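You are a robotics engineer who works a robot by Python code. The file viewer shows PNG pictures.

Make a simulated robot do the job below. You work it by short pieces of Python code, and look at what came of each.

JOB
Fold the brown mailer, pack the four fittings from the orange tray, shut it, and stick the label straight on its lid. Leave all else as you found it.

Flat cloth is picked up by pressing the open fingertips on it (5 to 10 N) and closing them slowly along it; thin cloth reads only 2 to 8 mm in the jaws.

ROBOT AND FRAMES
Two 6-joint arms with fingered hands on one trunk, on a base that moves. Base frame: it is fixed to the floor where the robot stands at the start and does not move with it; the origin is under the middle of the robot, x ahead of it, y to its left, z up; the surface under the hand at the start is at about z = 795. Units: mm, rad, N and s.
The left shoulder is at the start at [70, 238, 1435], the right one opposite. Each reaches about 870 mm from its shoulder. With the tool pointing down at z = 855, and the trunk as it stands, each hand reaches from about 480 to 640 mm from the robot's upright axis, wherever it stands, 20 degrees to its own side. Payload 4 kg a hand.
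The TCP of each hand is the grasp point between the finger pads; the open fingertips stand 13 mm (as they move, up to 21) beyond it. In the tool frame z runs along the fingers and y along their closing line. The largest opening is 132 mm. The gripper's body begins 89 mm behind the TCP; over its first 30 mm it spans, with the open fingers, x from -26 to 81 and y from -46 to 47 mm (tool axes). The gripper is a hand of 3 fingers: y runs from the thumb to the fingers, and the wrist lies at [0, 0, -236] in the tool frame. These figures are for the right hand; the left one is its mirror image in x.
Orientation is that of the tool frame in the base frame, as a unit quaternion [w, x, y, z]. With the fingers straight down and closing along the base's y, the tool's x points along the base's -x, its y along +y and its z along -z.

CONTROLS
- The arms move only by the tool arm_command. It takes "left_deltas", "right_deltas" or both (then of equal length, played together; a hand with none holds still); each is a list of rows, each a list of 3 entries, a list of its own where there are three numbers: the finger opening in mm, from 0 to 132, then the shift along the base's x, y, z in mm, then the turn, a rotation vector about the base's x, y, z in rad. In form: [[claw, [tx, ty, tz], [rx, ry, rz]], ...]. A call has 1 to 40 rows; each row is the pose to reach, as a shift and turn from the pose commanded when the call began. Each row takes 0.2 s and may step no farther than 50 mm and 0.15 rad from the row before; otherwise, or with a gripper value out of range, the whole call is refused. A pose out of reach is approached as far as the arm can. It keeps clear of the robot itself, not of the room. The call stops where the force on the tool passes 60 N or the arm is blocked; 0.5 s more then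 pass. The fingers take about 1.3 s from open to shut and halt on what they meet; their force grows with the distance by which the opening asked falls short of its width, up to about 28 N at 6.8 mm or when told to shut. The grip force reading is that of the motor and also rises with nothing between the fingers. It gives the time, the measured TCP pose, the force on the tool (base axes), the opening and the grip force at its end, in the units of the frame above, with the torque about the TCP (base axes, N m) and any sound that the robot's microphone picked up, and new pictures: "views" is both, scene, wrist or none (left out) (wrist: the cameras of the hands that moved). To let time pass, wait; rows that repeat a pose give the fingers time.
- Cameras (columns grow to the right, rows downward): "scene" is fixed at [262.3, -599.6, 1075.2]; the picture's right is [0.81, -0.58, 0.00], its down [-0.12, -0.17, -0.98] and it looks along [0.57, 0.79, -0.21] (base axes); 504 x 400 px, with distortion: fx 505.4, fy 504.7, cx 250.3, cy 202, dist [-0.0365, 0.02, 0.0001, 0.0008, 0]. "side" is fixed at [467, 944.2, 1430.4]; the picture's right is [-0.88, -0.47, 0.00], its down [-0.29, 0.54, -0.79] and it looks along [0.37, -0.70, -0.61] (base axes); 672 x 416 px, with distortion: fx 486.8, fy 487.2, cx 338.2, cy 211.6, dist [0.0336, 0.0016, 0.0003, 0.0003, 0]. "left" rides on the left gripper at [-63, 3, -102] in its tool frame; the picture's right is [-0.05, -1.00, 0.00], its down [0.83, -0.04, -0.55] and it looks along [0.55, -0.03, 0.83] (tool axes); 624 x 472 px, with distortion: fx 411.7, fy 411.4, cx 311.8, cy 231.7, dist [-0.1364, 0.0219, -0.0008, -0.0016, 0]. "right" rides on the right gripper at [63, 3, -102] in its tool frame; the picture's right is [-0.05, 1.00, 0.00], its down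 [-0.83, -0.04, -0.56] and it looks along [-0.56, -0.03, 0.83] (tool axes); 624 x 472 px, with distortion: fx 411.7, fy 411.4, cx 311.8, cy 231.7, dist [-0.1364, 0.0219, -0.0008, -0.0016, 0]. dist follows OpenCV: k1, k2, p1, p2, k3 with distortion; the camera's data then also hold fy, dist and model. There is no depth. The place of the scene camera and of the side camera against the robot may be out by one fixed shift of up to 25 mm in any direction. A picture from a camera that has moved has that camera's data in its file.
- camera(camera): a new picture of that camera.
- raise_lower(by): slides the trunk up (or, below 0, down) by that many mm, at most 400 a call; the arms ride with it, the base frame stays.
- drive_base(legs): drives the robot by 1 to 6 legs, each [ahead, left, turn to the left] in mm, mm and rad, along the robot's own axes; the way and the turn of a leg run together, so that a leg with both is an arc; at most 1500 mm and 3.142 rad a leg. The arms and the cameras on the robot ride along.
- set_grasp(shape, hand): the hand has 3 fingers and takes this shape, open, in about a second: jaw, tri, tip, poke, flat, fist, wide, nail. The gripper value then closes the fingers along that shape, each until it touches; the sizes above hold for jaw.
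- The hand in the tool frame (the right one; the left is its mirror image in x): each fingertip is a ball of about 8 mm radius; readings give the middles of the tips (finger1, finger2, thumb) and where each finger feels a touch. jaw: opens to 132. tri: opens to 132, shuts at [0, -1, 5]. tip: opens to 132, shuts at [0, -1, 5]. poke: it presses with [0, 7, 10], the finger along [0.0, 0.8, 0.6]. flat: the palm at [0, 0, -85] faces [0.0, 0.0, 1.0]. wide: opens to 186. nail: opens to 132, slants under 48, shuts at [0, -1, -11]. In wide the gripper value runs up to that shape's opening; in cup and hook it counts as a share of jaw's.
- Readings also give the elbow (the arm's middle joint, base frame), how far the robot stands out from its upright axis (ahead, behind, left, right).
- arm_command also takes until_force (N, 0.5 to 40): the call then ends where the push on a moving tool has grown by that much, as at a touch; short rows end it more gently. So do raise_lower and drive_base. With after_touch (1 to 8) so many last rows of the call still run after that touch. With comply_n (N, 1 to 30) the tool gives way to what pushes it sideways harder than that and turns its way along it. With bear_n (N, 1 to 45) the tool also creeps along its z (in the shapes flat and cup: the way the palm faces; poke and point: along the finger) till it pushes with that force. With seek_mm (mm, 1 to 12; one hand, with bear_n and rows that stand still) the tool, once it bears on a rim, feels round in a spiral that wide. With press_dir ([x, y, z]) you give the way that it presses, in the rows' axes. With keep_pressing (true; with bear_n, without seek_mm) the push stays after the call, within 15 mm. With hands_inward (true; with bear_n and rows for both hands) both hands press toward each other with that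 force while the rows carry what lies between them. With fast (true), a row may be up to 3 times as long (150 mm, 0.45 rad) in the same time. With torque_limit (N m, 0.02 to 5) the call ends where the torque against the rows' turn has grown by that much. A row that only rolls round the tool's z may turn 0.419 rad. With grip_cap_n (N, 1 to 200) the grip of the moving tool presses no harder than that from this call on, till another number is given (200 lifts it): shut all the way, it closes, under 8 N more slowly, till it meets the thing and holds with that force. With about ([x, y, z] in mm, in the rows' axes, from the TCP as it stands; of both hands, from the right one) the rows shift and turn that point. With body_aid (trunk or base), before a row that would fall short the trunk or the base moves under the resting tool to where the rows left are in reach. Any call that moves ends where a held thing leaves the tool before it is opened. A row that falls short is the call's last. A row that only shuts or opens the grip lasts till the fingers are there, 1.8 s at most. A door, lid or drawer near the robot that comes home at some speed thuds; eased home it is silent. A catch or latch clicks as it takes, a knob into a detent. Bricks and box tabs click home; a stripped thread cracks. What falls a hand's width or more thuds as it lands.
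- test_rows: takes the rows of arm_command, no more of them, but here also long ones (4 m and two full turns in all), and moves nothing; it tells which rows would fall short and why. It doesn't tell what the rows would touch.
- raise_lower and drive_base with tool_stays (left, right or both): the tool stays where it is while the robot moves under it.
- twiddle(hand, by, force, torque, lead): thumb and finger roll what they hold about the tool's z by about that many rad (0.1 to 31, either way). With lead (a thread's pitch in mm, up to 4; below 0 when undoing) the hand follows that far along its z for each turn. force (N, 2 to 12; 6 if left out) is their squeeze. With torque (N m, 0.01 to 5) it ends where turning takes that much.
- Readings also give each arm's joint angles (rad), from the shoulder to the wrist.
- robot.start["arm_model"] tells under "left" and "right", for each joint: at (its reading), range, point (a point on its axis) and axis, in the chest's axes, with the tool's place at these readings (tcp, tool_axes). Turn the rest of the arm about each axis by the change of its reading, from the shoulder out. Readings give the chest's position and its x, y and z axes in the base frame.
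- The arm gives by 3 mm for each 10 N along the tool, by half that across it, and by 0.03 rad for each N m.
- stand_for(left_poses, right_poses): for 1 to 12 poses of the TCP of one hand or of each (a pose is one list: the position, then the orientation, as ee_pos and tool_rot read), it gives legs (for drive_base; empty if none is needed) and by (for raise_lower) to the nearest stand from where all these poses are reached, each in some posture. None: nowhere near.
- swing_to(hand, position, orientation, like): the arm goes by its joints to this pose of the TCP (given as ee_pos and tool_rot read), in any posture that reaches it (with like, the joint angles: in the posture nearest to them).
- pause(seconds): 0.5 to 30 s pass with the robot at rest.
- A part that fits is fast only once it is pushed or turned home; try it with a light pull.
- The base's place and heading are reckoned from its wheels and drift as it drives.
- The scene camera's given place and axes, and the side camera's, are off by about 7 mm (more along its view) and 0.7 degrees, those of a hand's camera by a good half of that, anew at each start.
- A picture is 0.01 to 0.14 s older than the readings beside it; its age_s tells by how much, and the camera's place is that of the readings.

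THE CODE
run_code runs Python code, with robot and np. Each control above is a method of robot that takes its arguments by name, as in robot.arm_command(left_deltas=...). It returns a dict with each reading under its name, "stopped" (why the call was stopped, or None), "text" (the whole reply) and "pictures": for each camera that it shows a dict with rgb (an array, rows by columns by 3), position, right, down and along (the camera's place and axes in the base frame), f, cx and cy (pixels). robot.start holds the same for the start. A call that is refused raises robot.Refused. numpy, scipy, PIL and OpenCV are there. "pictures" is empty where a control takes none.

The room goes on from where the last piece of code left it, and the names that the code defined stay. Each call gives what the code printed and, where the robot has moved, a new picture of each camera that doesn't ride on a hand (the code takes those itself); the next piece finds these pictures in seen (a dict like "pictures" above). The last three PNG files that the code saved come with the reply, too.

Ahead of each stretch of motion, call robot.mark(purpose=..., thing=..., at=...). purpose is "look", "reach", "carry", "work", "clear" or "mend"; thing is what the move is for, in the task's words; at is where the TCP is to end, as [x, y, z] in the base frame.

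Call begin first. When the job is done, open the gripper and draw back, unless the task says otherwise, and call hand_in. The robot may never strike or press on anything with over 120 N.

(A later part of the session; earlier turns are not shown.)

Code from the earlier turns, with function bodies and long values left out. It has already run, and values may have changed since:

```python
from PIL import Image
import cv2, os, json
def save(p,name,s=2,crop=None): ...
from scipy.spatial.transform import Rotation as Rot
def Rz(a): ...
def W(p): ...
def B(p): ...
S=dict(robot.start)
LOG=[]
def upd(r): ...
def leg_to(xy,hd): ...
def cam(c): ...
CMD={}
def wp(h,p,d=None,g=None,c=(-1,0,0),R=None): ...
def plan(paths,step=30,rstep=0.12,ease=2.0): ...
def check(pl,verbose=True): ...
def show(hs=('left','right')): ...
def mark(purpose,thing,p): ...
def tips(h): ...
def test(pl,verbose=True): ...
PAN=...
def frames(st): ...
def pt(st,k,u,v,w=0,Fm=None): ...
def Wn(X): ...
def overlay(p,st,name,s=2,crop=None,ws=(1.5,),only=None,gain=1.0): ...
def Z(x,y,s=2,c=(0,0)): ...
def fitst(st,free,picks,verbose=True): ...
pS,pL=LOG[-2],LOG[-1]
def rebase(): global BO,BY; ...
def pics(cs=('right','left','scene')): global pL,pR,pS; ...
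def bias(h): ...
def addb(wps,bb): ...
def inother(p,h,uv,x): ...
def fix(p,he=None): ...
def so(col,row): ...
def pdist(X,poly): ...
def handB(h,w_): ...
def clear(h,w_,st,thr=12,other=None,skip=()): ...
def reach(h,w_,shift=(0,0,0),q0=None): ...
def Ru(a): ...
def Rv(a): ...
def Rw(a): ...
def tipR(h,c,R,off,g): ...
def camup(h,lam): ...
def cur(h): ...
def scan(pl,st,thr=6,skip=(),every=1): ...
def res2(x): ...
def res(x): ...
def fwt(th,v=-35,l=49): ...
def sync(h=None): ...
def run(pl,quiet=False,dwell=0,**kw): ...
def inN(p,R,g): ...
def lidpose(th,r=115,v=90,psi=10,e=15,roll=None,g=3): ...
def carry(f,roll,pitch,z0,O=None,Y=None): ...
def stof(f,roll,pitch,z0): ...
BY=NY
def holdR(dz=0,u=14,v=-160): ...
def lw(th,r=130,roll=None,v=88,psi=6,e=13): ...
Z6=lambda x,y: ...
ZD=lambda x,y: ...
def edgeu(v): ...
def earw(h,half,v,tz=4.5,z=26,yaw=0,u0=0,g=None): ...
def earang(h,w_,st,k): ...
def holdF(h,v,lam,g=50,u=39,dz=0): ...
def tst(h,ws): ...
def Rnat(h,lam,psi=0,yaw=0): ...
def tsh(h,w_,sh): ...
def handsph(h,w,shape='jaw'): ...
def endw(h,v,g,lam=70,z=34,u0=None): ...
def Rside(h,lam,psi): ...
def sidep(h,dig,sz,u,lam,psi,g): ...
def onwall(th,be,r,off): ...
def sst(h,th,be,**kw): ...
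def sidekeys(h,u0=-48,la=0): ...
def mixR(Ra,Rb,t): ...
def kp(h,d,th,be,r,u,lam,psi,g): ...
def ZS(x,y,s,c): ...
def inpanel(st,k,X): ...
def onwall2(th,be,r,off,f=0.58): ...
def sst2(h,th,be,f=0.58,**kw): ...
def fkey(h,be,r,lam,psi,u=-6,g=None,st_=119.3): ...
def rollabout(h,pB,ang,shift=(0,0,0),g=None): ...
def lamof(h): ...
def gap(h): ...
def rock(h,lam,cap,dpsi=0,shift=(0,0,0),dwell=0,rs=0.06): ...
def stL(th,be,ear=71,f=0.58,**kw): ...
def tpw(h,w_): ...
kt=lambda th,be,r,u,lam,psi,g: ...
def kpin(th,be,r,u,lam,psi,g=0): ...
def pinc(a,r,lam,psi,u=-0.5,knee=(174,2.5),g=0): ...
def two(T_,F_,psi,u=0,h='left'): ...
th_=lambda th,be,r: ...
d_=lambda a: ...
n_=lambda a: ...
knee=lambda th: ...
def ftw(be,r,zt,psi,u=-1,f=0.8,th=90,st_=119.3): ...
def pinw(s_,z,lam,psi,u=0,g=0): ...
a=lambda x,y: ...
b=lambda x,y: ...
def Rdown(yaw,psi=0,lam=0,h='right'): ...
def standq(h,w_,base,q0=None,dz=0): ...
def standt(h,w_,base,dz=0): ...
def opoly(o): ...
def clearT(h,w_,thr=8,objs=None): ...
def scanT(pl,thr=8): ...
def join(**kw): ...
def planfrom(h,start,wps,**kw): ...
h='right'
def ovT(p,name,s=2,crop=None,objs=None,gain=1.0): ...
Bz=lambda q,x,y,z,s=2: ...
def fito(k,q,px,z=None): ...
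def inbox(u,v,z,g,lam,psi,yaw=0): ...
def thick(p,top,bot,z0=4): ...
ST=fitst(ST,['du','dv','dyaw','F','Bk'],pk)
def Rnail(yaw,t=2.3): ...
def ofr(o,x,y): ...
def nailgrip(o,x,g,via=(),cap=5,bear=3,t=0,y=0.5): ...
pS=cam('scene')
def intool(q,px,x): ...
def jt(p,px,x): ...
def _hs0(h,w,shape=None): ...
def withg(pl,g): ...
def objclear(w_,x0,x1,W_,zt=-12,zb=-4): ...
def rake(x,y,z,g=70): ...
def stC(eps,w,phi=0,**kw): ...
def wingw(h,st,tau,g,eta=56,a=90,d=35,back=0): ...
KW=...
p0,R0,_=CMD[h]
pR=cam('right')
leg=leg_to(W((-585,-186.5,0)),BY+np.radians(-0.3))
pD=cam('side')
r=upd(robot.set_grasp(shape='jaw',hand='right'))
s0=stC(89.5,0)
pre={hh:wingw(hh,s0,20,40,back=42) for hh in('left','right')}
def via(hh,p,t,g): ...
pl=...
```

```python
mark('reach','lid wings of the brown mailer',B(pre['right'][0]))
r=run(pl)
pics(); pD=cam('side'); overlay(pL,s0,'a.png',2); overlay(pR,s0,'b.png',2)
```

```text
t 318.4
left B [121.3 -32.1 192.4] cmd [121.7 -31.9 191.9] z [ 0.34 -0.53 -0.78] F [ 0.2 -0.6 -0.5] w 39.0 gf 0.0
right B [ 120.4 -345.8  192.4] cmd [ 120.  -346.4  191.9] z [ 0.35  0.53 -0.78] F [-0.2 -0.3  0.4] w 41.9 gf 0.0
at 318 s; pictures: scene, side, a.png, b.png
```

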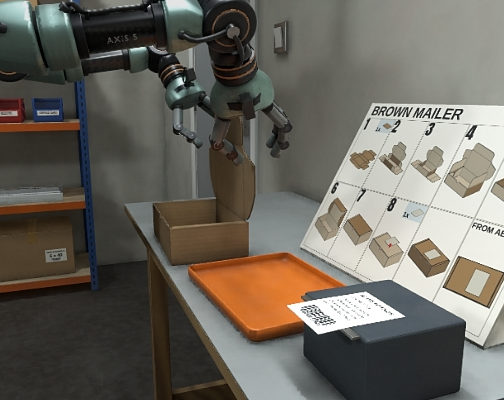

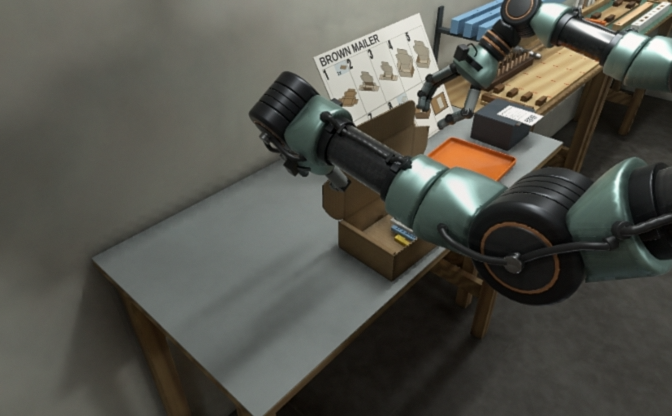

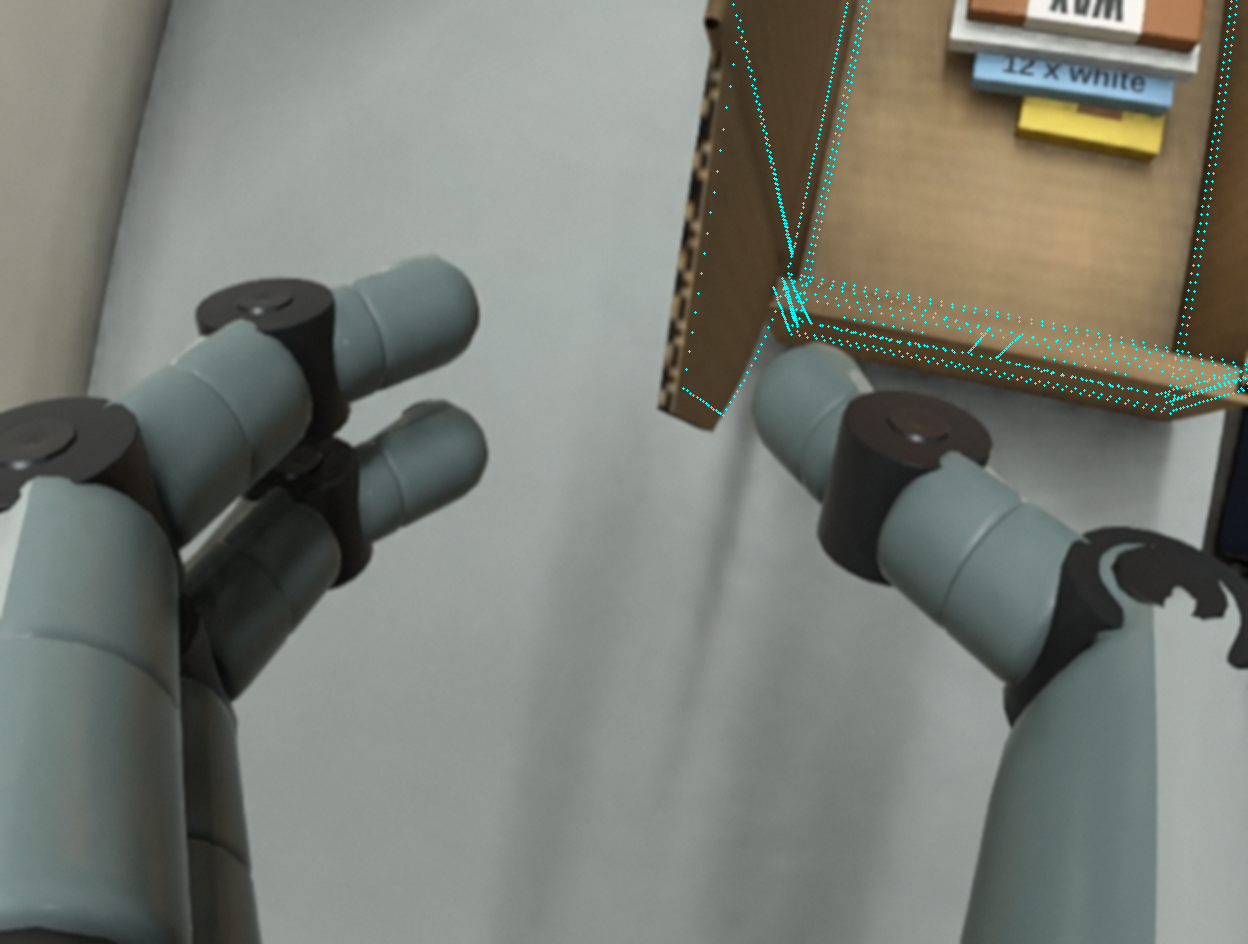

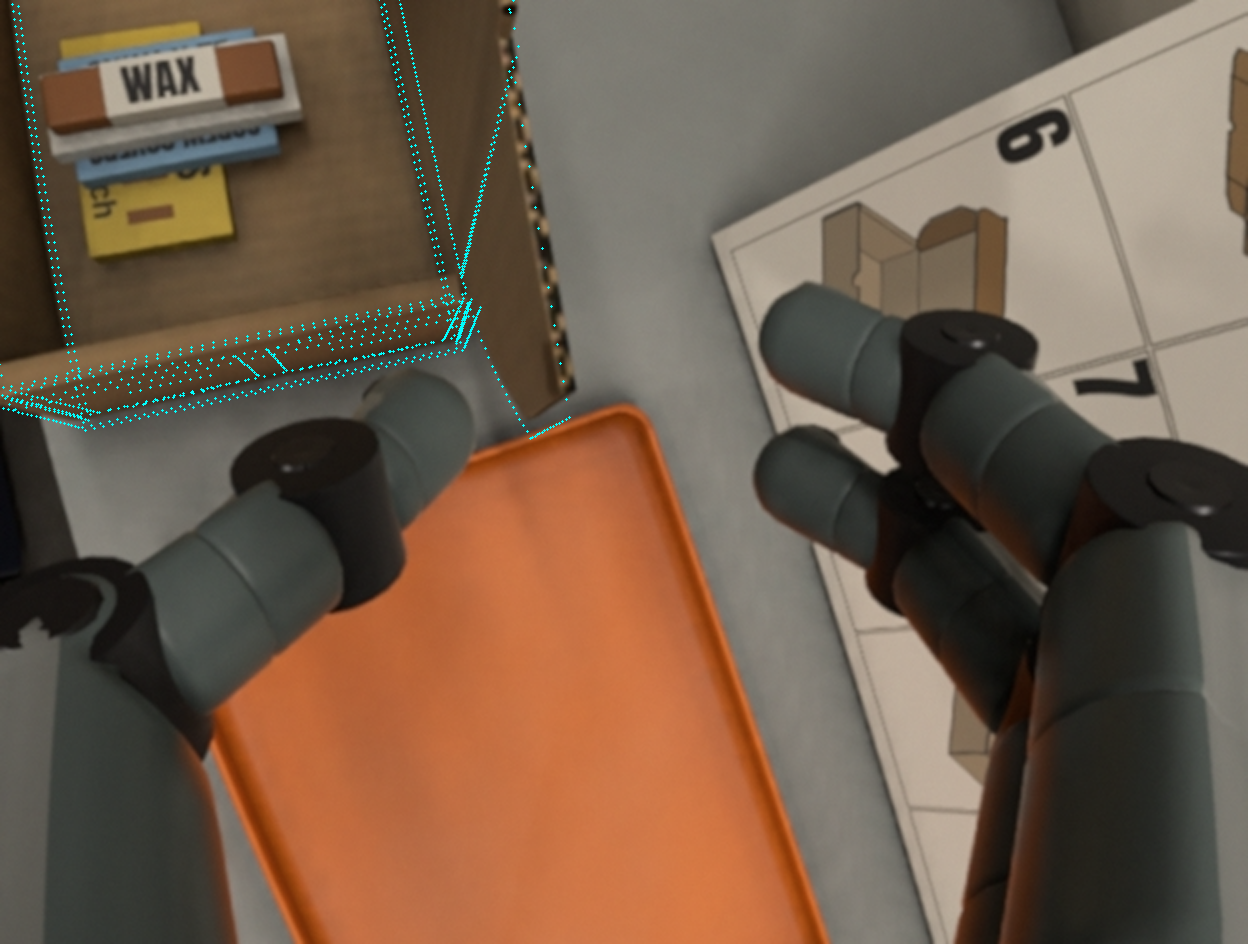

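```python
pk=[(pL,'wL',(232.8,150.8,0),Z(665,409)),(pL,'wL',(186,150.8,1.5),Z(714,429)),(pL,'lid',(258,97.5,0),Z(712,22)),(pL,'floor',((-65,0,1.5),(-65,90,1.5)),Z(1225,5)),(pL,'floor',((-65,0,1.5),(-65,90,1.5)),Z(1179,345)),(pL,'floor',(-67.7,110.5,-1.5),Z(1172,420)),(pL,'floor',((65,0,1.5),(65,90,1.5)),Z(860,5)),
(pR,'wR',(232.8,-150.8,0),Z(568,391)),(pR,'wR',(186,-150.8,1.5),Z(528,420)),(pR,'lid',(258,-97.5,0),Z(509,10)),(pR,'floor',((-65,0,1.5),(-65,-90,1.5)),Z(12,5)),(pR,'floor',((65,0,1.5),(65,-90,1.5)),Z(385,5)),(pR,'floor',(-67.7,-110.5,-1.5),Z(85,415))]
s2=fitst(s0,['du','dv','dyaw','lid','dz'],pk)
s2=fitst(s0,['du','dv','dyaw','lid'],pk); ST.update(du=s2['du'],dv=s2['dv'],dyaw=s2['dyaw']); e0=180-ST['Bk']-s2['lid']; print(e0)
KW=[(e0,0,20,0),(e0,14,16,0),(e0,35,6,0),(e0,70,-13,0),(e0-1,96,-26,0),(78,96,-26,0),(66,96,-26,0),(55,96,-26,0),(44,96,-26,0)]
for hh in('right','left'):
    q=None; out=[]
    for eps,w,tau,g in KW:
        w_=wingw(hh,stC(eps,w),tau,g); q,e,m=reach(hh,w_,q0=q); out.append('%.2f %.1f %s'%(q[1],q[5],tst(hh,[w_])[:4]))
    print(hh,out)
```

```text
{'du': 59.0, 'dv': -184.3, 'dyaw': -0.5, 'lid': 1.1, 'dz': 2.6} res [ 0.2  0.1 -0.7  1.4  3.2 -0.9  1.9 -1.  -4.   5.1  0.8  0.2 -0.1 -0.7
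 -0.6  2.9  0.3  2.6  0.2 -1.2  3.2]
{'du': 58.7, 'dv': -184.4, 'dyaw': -0.5, 'lid': 0.6} res [-0.1  0.2 -0.4  1.5  1.6  3.4  1.3 -1.8 -5.1  5.4  1.4  0.5  0.8 -1.
  0.   4.6  5.1  3.2 -0.4 -0.2  3.7]
88.86782214911317
right ['0.02 -1.2 ok', '-0.01 -1.2 ok', '-0.05 -1.3 ok', '-0.09 -1.3 ok', '-0.15 -1.1 ok', '-0.16 -0.9 ok', '-0.17 -0.7 ok', '-0.15 -0.4 ok', '-0.14 -0.4 ok']
left ['0.05 -1.2 ok', '0.02 -1.2 ok', '-0.02 -1.3 ok', '-0.06 -1.3 ok', '-0.11 -1.1 ok', '-0.11 -0.9 ok', '-0.11 -0.7 ok', '-0.11 -0.4 ok', '-0.09 -0.4 ok']
at 318 s; pictures: scene, side
```

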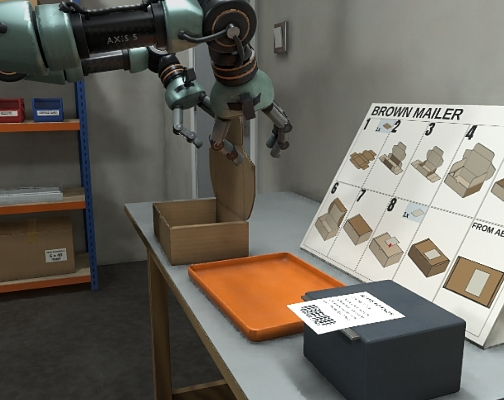

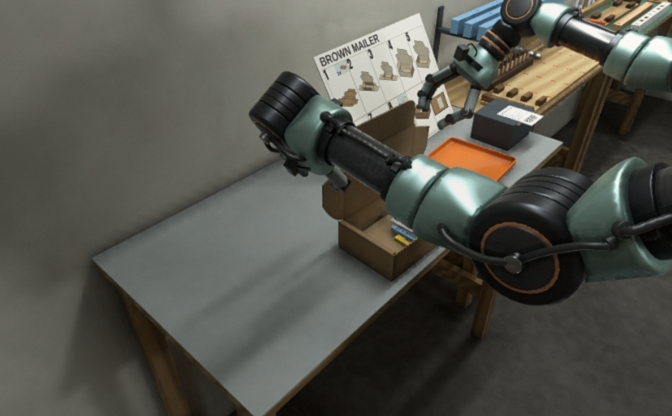

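```python
HH=('left','right'); s0=stC(e0,0)
pl=plan({hh:[wingw(hh,s0,20,32,back=16),wingw(hh,s0,20,20,back=2),wingw(hh,s0,20,0,back=0)] for hh in HH},step=10,ease=1.0); scan(withg(pl,22),s0,4)
mark('reach','lid wings of the brown mailer',B(pl['right'][-1][0]))
r=run(pl,dwell=2,grip_cap_n=20)
print([[inpanel(s0,'wL' if hh=='left' else 'wR',t).tolist() for t in tips(hh)] for hh in HH])
pics(); overlay(pL,s0,'a.png',2); overlay(pR,s0,'b.png',2)
```

```text
left clear: {}
right clear: {}
stopped: None {'left_mean force': [-0.6, -1.12, 0.21], 'left_touch': [[-12.3, 1.7, 2.8], [11.8, 1.6, 3.3], [-0.4, -3.1, 5.4]], 'right_mean force': [0.37, 0.97, 0.25], 'right_touch': [[11.9, 1.9, 2.5], [-10.6, 2.1, 3.2], [-0.3, -1.8, 5.4]]}
t 322.0
left B [122.4 -50.7 156.7] cmd [122.6 -51.2 157.1] z [ 0.35 -0.53 -0.77] F [-0.1 -2.5 -0.5] w 1.4 gf 20.2
right B [ 118.7 -320.   157.4] cmd [ 120.1 -318.7  157.1] z [ 0.36  0.52 -0.77] F [0.6 1.8 0.7] w 0.5 gf 20.5
[[[226.0, 122.7, -6.6], [212.4, 143.0, -6.1], [217.1, 131.1, 7.9]], [[227.5, -123.9, -5.7], [214.2, -143.2, -5.2], [217.8, -131.5, 9.4]]]
at 322 s; pictures: scene, side, a.png, b.png
```

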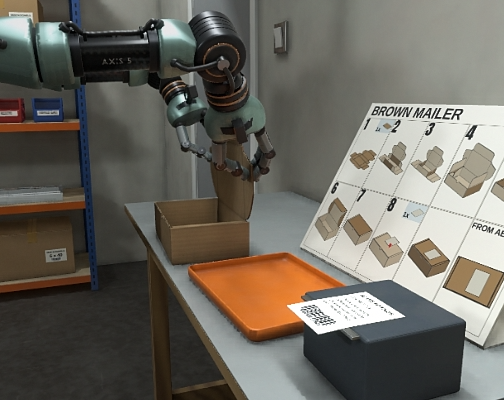

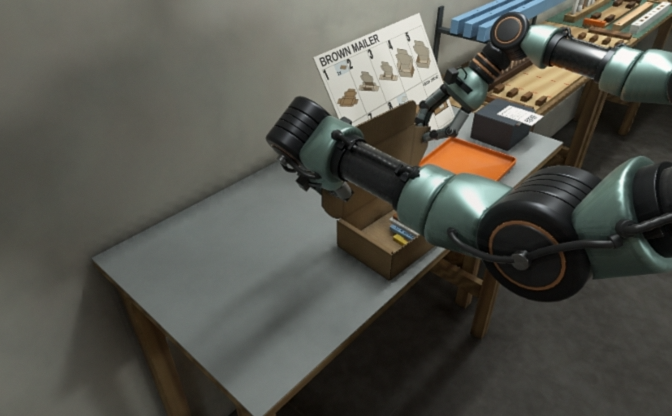

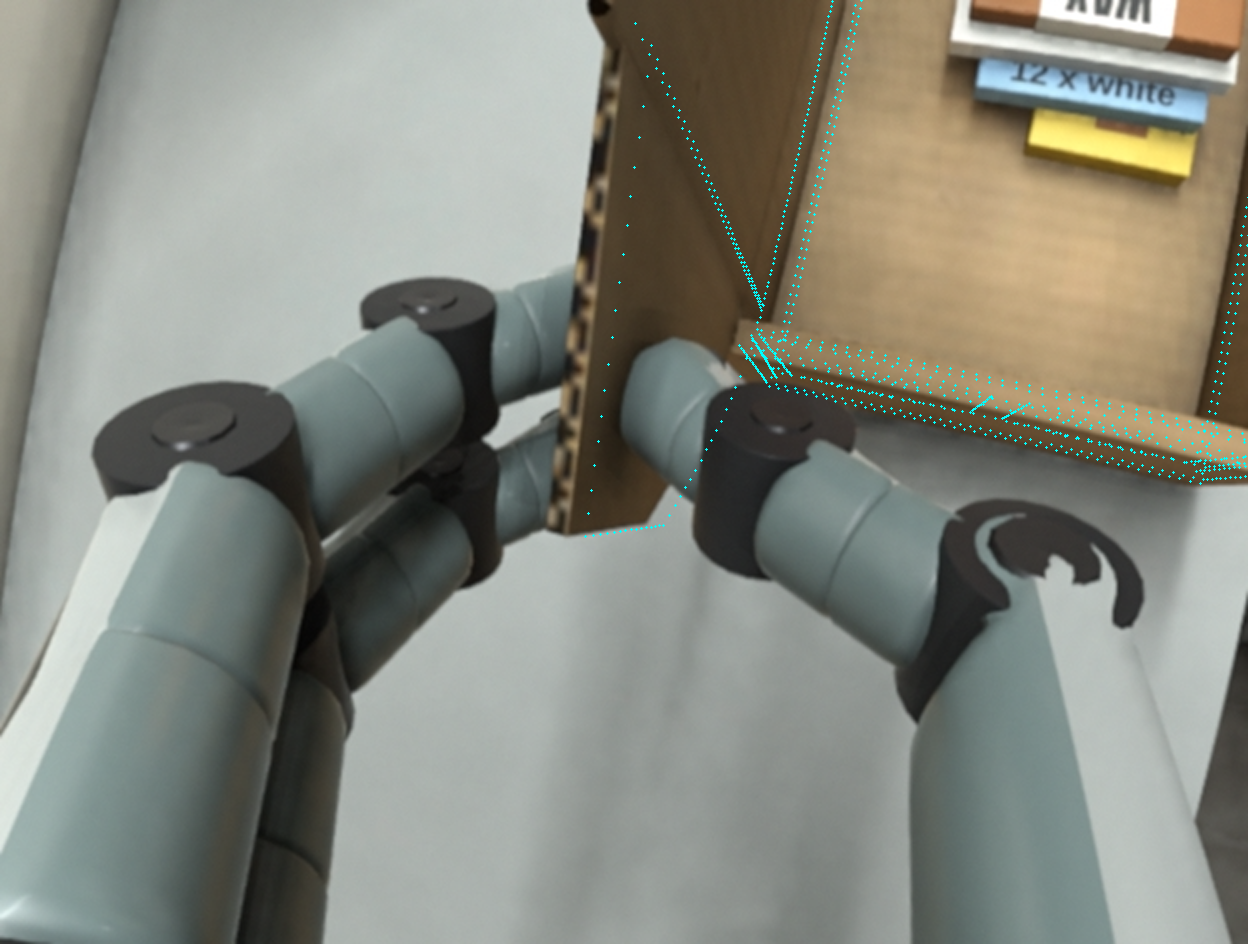

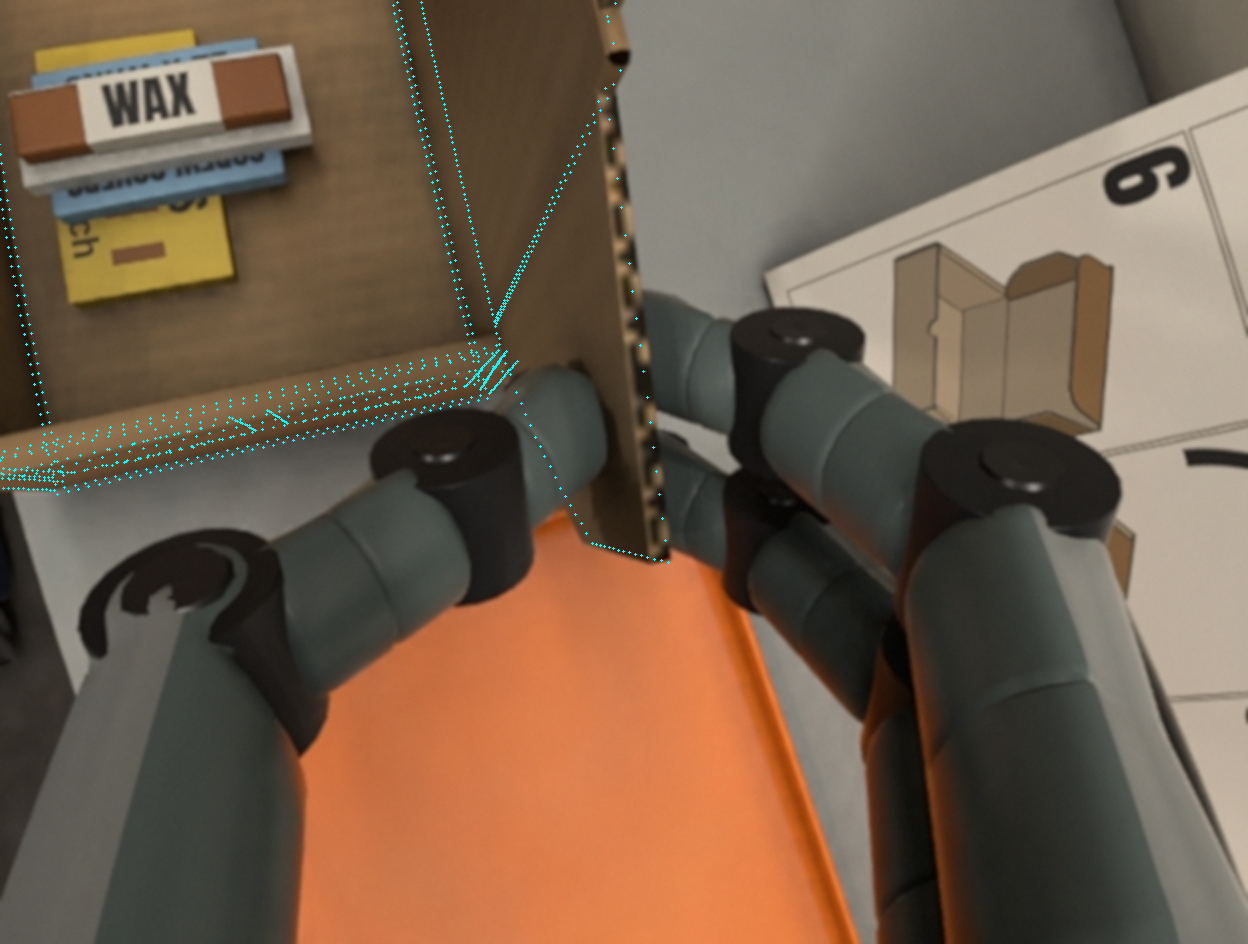

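```python
import inspect
pics(); pD=cam('side')
show()
print(tips('left'),tips('right'))
for hh in ('left','right'):
    w_=wingw(hh,stC(e0,0),20,0); print(hh,B(w_[0]).round(1),B(CMD[hh][0]).round(1), np.degrees(np.linalg.norm(Rot.from_matrix(w_[1]@CMD[hh][1].T).as_rotvec())))
overlay(pD,stC(e0,0),'a.png',s=2)
overlay(pS,stC(e0,0),'b.png',s=2)
Image.fromarray(np.hstack([pL['rgb'],pR['rgb']]).astype(np.uint8)).save('c.png')
print(PAN)
```

```text
left B [122.4 -50.7 156.7] cmd [122.3 -50.2 157. ] z [ 0.35 -0.53 -0.77] F [-0.1 -2.5 -0.5] w 1.4 gf 20.2
right B [ 118.7 -320.   157.4] cmd [ 118.6 -320.3  157.4] z [ 0.36  0.52 -0.77] F [0.6 1.8 0.7] w 0.5 gf 20.5
[[130.5 -62.4 161.1]
 [130.5 -42.1 147.5]
 [116.3 -53.8 151.9]] [[ 127.3 -308.9  162.6]
 [ 126.9 -328.2  149.3]
 [ 112.3 -316.4  152.6]]
left [122.6 -51.2 157.1] [122.3 -50.2 157. ] 0.23087116886742295
right [ 120.1 -318.7  157.1] [ 118.6 -320.3  157.4] 0.3179557382904472
{'floor': (None, None, None, [(-66.5, -109.0), (66.5, -109.0), (66.5, 109.0), (-66.5, 109.0)]), 'F': ('floor', (-66.5, 0), (-1, 0), [(-66.5, -105.5), (-66.5, 105.5), (-128.8, 105.5), (-128.8, 10), (-125, 9.3), (-120, 5), (-118.8, 0), (-120, -5), (-125, -9.3), (-128.8, -10), (-128.8, -105.5)]), 'Bk': ('floor', (66.5, 0), (1, 0), [(66.5, -105.5), (66.5, 105.5), (128.8, 105.5), (128.8, -105.5)]), 'lid': ('Bk', (128.8, 0), (1, 0), [(128.8, -97.5), (128.8, 97.5), (258, 97.5), (258, -97.5)]), 'flap': ('lid', (258, 0), (1, 0), [(258, -92), (258, 92), (297, 92), (306, 88), (312, 81), (314.5, 73), (314.5, -73), (312, -81), (306, -88), (297, -92)]), 'eBL': ('Bk', (0, 105.5), (0, 1), [(69, 105.5), (69, 163), (73, 167.3), (111.4, 167.3), (124.5, 141), (127, 105.5)]), 'eFL': ('F', (0, 105.5), (0, 1), [(-69, 105.5), (-69, 163), (-73, 167.3), (-111.4, 167.3), (-124.5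, 141), (-127, 105.5)]), 'wL': ('lid', (0, 96.5), (0, 1), [(131, 96.5), (133, 106), (138, 116), (150, 128), (167, 140), (186, 150.8), (232.8, 150.8), (252, 96.5)]), 'oL': ('floor', (0, 109.0), (0, 1), [(-67.7, 109.0), (67.7, 109.0), (67.7, 172.2), (-67.7, 172.2)]), 'tL': ('oL', (0, 172.2), (0, 1), [(-63.8, 172.2), (63.8, 172.2), (63.6, 178.8), (-63.6, 178.8)]), 'iL': ('tL', (0, 178.8), (0, 1), [(-63.6, 178.8), (63.6, 178.8), (60.6, 239), (47, 239), (45, 241.5), (25, 241.5), (23, 239), (-23, 239), (-25, 241.5), (-45, 241.5), (-47, 239), (-60.6, 239)]), 'eBR': ('Bk', (0, -105.5), (0, -1), [(69, -105.5), (69, -163), (73, -167.3), (111.4, -167.3), (124.5, -141), (127, -105.5)]), 'eFR': ('F', (0, -105.5), (0, -1), [(-69, -105.5), (-69, -163), (-73, -167.3), (-111.4, -167.3), (-124.5, -141), (-127, -105.5)]), 'wR': ('lid', (0, -96.5), (0, -1), [(131, -96.5), (133, -106), (138, -116), (150, -128), (167, -140), (186, -150.8), (232.8, -150.8), (252, -96.5)]), 'oR': ('floor', (0, -109.0), (0, -1), [(-67.7, -109.0), (67.7, -109.0), (67.7, -172.2), (-67.7, -172.2)]), 'tR': ('oR', (0, -172.2), (0, -1), [(-63.8, -172.2), (63.8, -172.2), (63.6, -178.8), (-63.6, -178.8)]), 'iR': ('tR', (0, -178.8), (0, -1), [(-63.6, -178.8), (63.6, -178.8), (60.6, -239), (47, -239), (45, -241.5), (25, -241.5), (23, -239), (-23, -239), (-25, -241.5), (-45, -241.5), (-47, -239), (-60.6, -239)])}
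at 322 s; pictures: a.png, b.png, c.png
```

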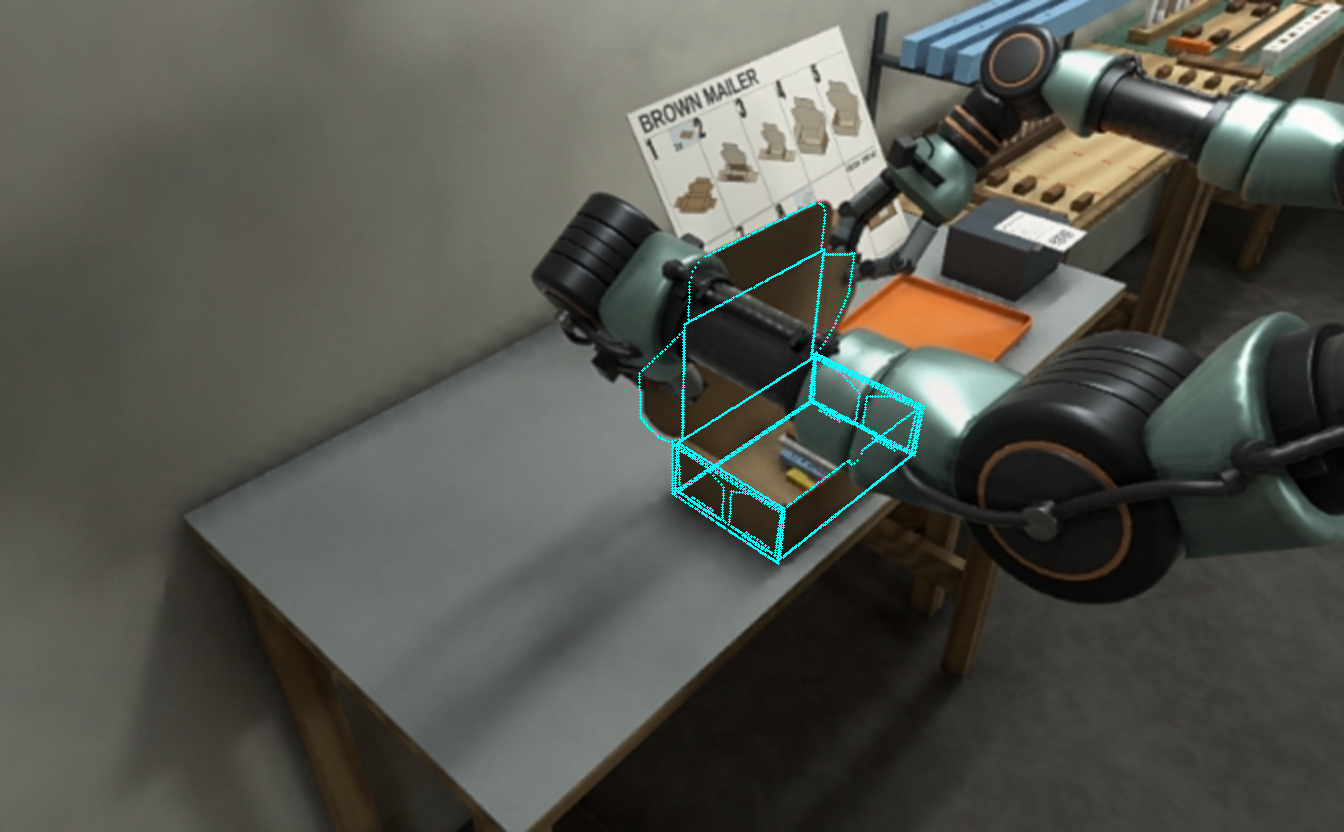

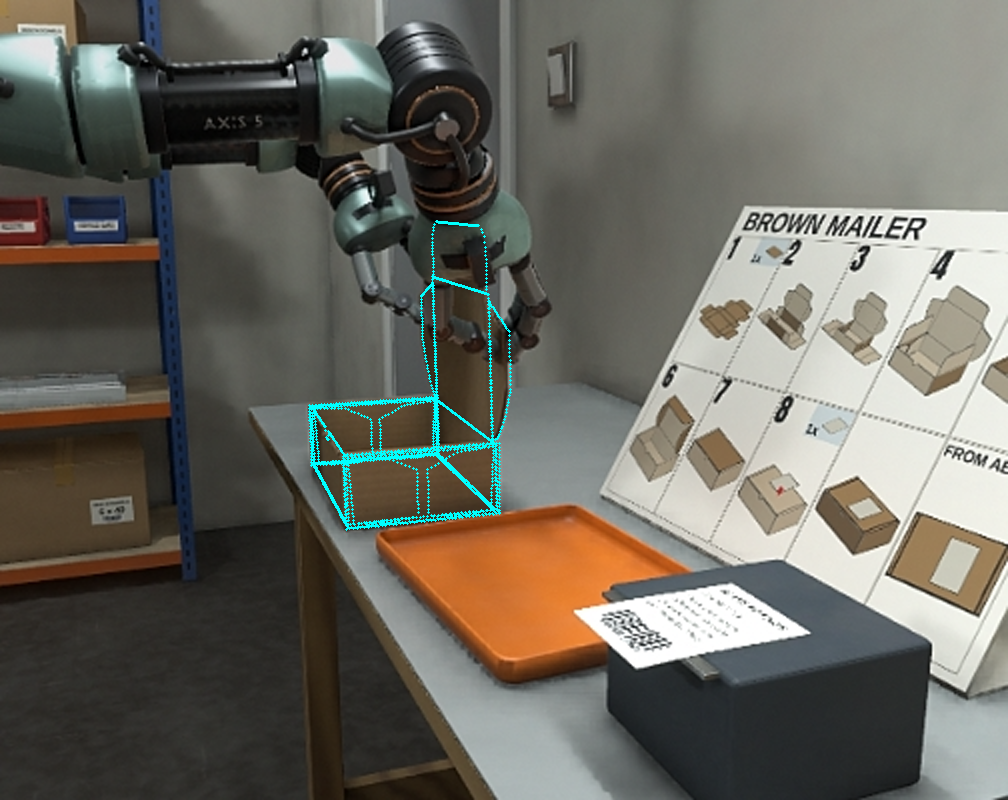

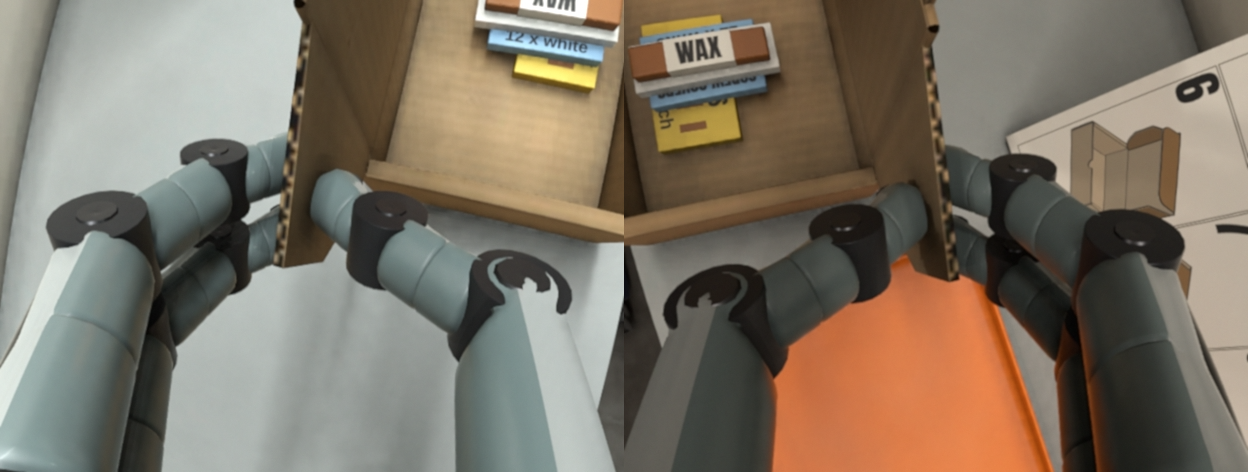

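```python
def wpath(keys,hh,n=4,dtau=None):
    out=[]
    for a,b in zip(keys[:-1],keys[1:]):
        for s in np.arange(1,n+1)/n:
            k=np.array(a)*(1-s)+np.array(b)*s
            out.append(wingw(hh,stC(k[0],k[1]),k[2],0))
    return out
K1=[(e0,0,20),(e0,14,16),(e0,35,6)]
pl=plan({hh:wpath(K1,hh,3) for hh in ('left','right')},step=5,rstep=0.07)
check(pl); scan(pl,lambda s:stC(e0,35*s),thr=4,skip=())
mark('work','brown mailer: fold the wings of the lid',B(pl['right'][-1][0]))
r=run(pl)
pics(); pD=cam('side')
print(tips('left'),tips('right'))
overlay(pD,stC(e0,35),'a.png',s=3,crop=(270,70,500,300))
overlay(pS,stC(e0,35),'b.png',s=4,crop=(130,90,290,280))
Image.fromarray(np.hstack([pL['rgb'],pR['rgb']]).astype(np.uint8)).save('c.png')
```

```text
left rows 10 min margin 0.38 at 9, err 0.0, max dq 0.09 q [ 0.6  -0.02  0.    1.14  0.41 -1.29  0.61]
right rows 10 min margin 0.35 at 9, err 0.0, max dq 0.08 q [ 0.59 -0.05  0.    1.15  0.36 -1.28  0.64]
left clear: {'wL': (-4, 'f2_0tip', 7)}
right clear: {'wR': (-4, 'f2_0tip', 0)}
stopped: None {'left_touch': [[-10.3, 0.3, 4.1], [12.2, 2.0, 4.0], [-1.5, -2.0, 3.4]], 'right_touch': [[11.3, 1.1, 3.3], [-12.1, 1.7, 4.2], [0.5, -2.2, 3.9]]}
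t 324.3
left B [102.1 -55.3 155.8] cmd [102.2 -57.9 156.9] z [ 0.42 -0.39 -0.82] F [-0.4  4.6 -0.4] w 0.2 gf 19.6
right B [  99.7 -314.   157.7] cmd [  99.9 -311.6  156.9] z [ 0.43  0.38 -0.82] F [ 0.2 -4.4  1. ] w 0.4 gf 20.0
[[113.8 -62.4 159. ]
 [104.5 -44.3 145.6]
 [ 97.4 -61.3 152.4]] [[ 111.9 -308.7  161.9]
 [ 101.8 -324.   148. ]
 [  95.  -307.4  154.3]]
at 324 s; pictures: scene, side, a.png, b.png, c.png
```

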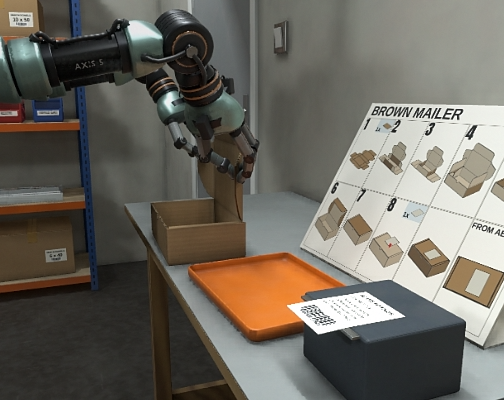

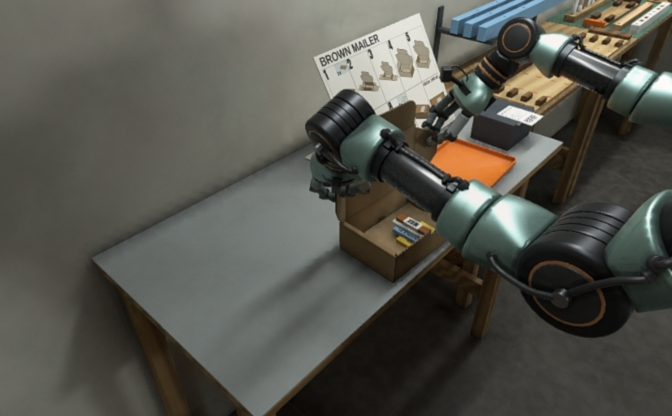

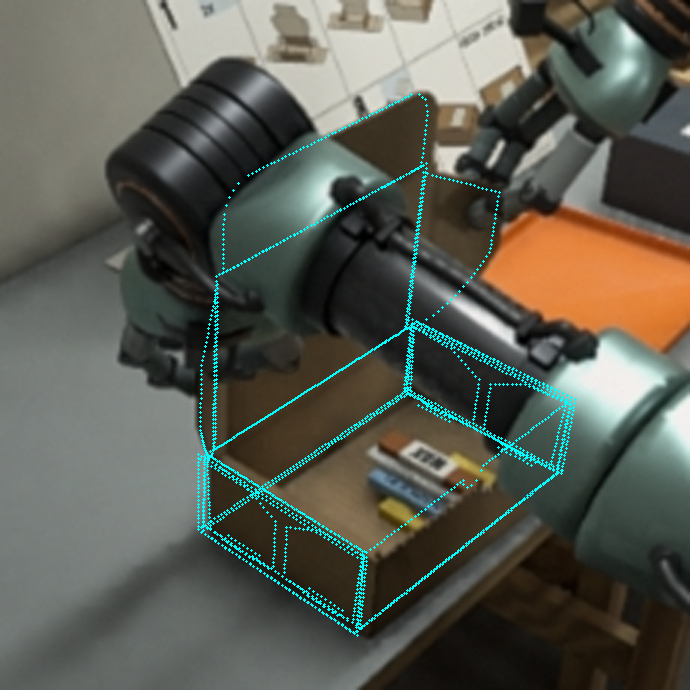

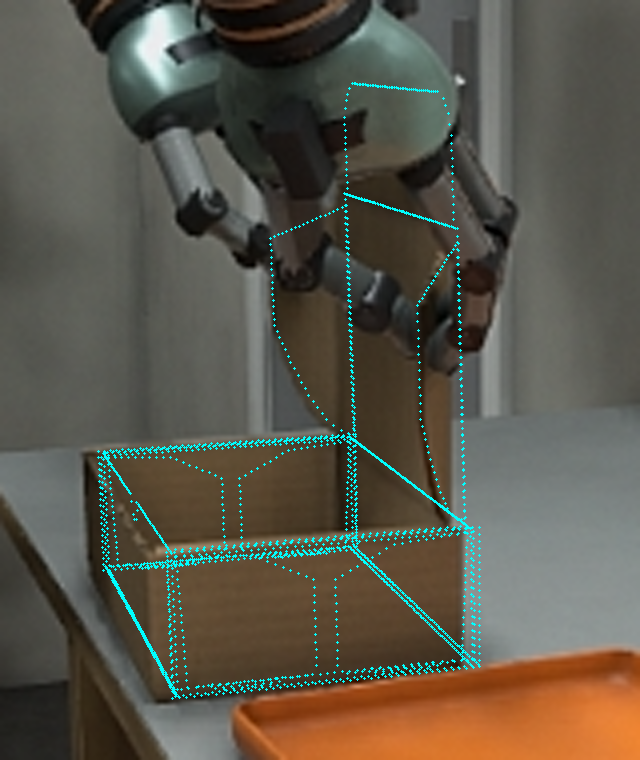

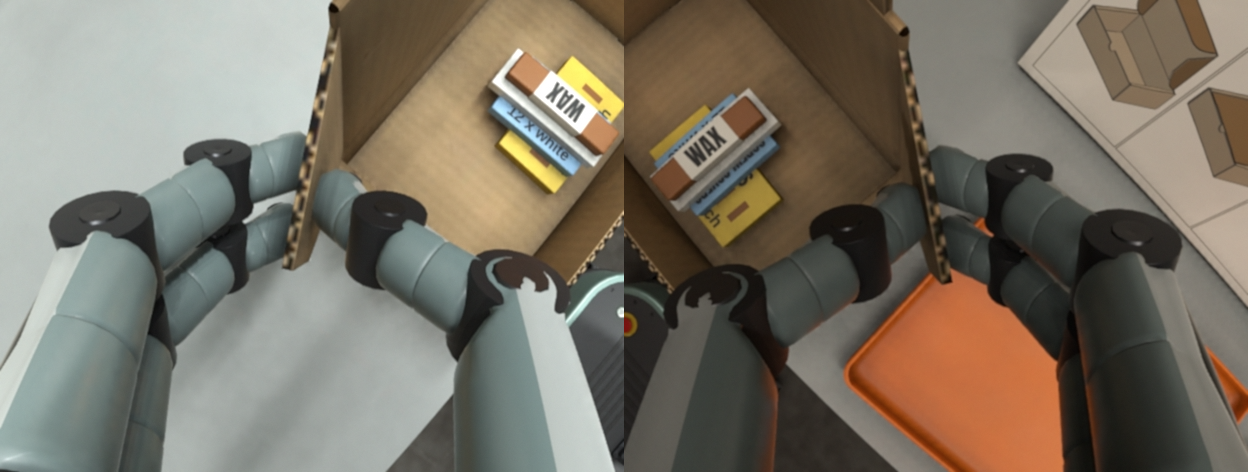

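```python
overlay(pL,stC(e0,35),'a.png',s=2,gain=1.3)
overlay(pR,stC(e0,35),'b.png',s=2,gain=1.3)
ps=[p for p in LOG if p['name']=='scene'][-2:]
a=[cv2.resize(np.asarray(p['rgb']).astype(np.uint8)[170:280,135:265],None,fx=6,fy=6,interpolation=cv2.INTER_CUBIC) for p in ps]
Image.fromarray(np.hstack(a)).save('c.png')
```

```text
at 324 s; pictures: a.png, b.png, c.png
```

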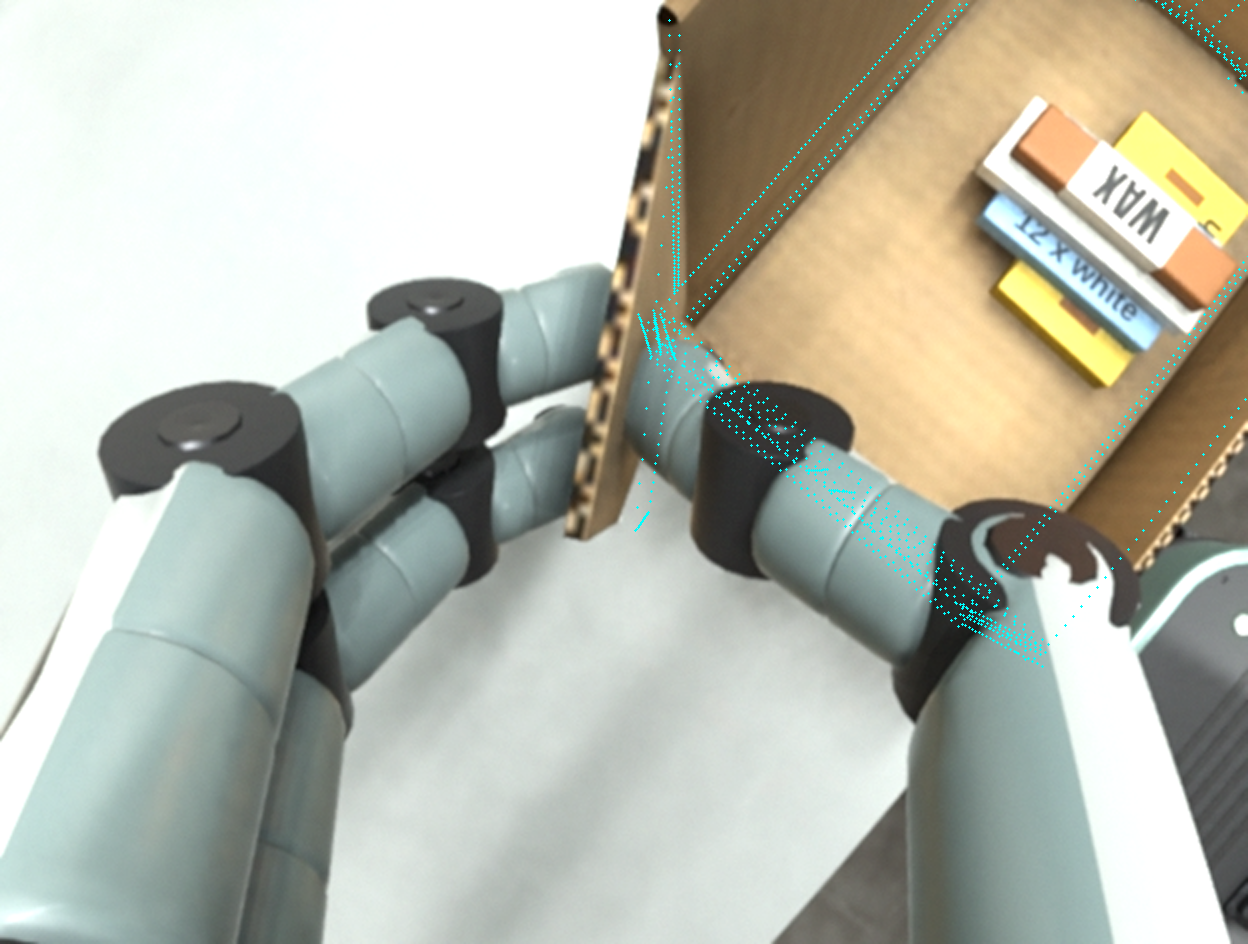

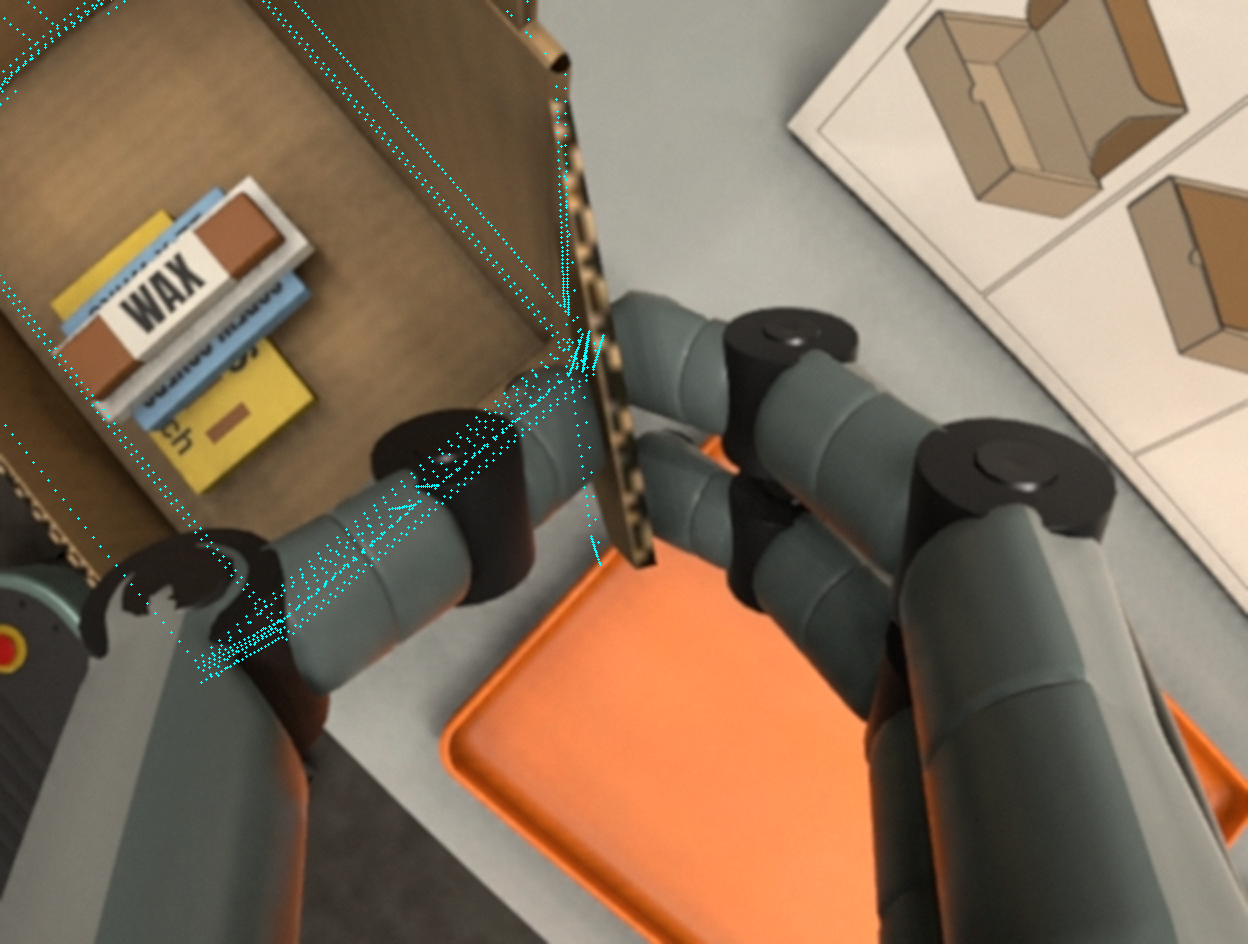

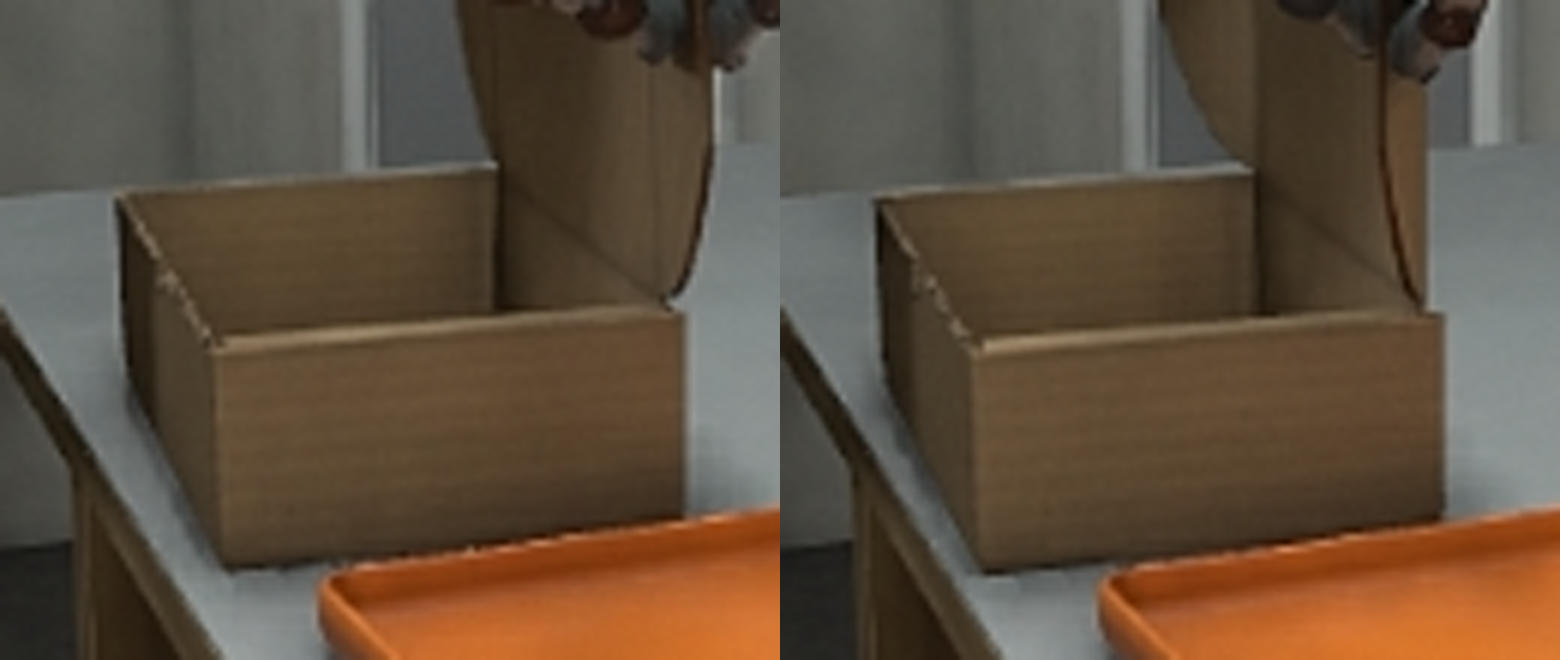

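```python
FT=((-128.8,-105,0),(-128.8,105,0)); BF=((65,-100,1.5),(65,100,1.5)); FF=((-65,-100,1.5),(-65,100,1.5))
picks=[(pL,'wL',(232.8,150.8,0),Z(577,538)),(pR,'wR',(232.8,-150.8,0),Z(645,565)),
(pL,'F',FT,Z(1245,432)),(pL,'F',FT,Z(1143,560)),(pR,'F',FT,Z(3,470)),(pR,'F',FT,Z(93,580)),
(pL,'floor',BF,Z(705,320)),(pL,'floor',BF,Z(975,15)),(pR,'floor',BF,Z(545,340)),(pR,'floor',BF,Z(250,10)),
(pR,'lid',(258,-92,0),Z(533,27)),(pL,'wL',((252,96.5,0),(232.8,150.8,0)),Z(660,95)),(pR,'wR',((252,-96.5,0),(232.8,-150.8,0)),Z(565,110))]
s1=fitst(stC(e0,30),['du','dv','dyaw','lid','wL','wR'],picks)
for hh,k in (('left','wL'),('right','wR')): print(inpanel(s1,k,tips(hh)))
overlay(pL,s1,'a.png',s=2,gain=1.3)
overlay(pR,s1,'b.png',s=2,gain=1.3)
overlay(pS,s1,'c.png',s=4,crop=(130,90,290,280))
```

```text
{'du': 54.1, 'dv': -183.9, 'dyaw': -0.4, 'lid': -1.1, 'wL': 27.8, 'wR': 29.0} res [ 0.2 -2.8 -0.2 -2.1  1.1  1.9 -2.7 -1.9  1.2 -0.6  1.9 -0.9 -0.3  0.3
  0.1 -0.2]
[[223.9 122.8  -4.7]
 [210.4 143.1  -4.8]
 [217.2 131.3   9.3]]
[[ 226.8 -124.8   -6.4]
 [ 212.8 -143.    -5.2]
 [ 219.1 -131.9    8.9]]
at 324 s; pictures: a.png, b.png, c.png
```

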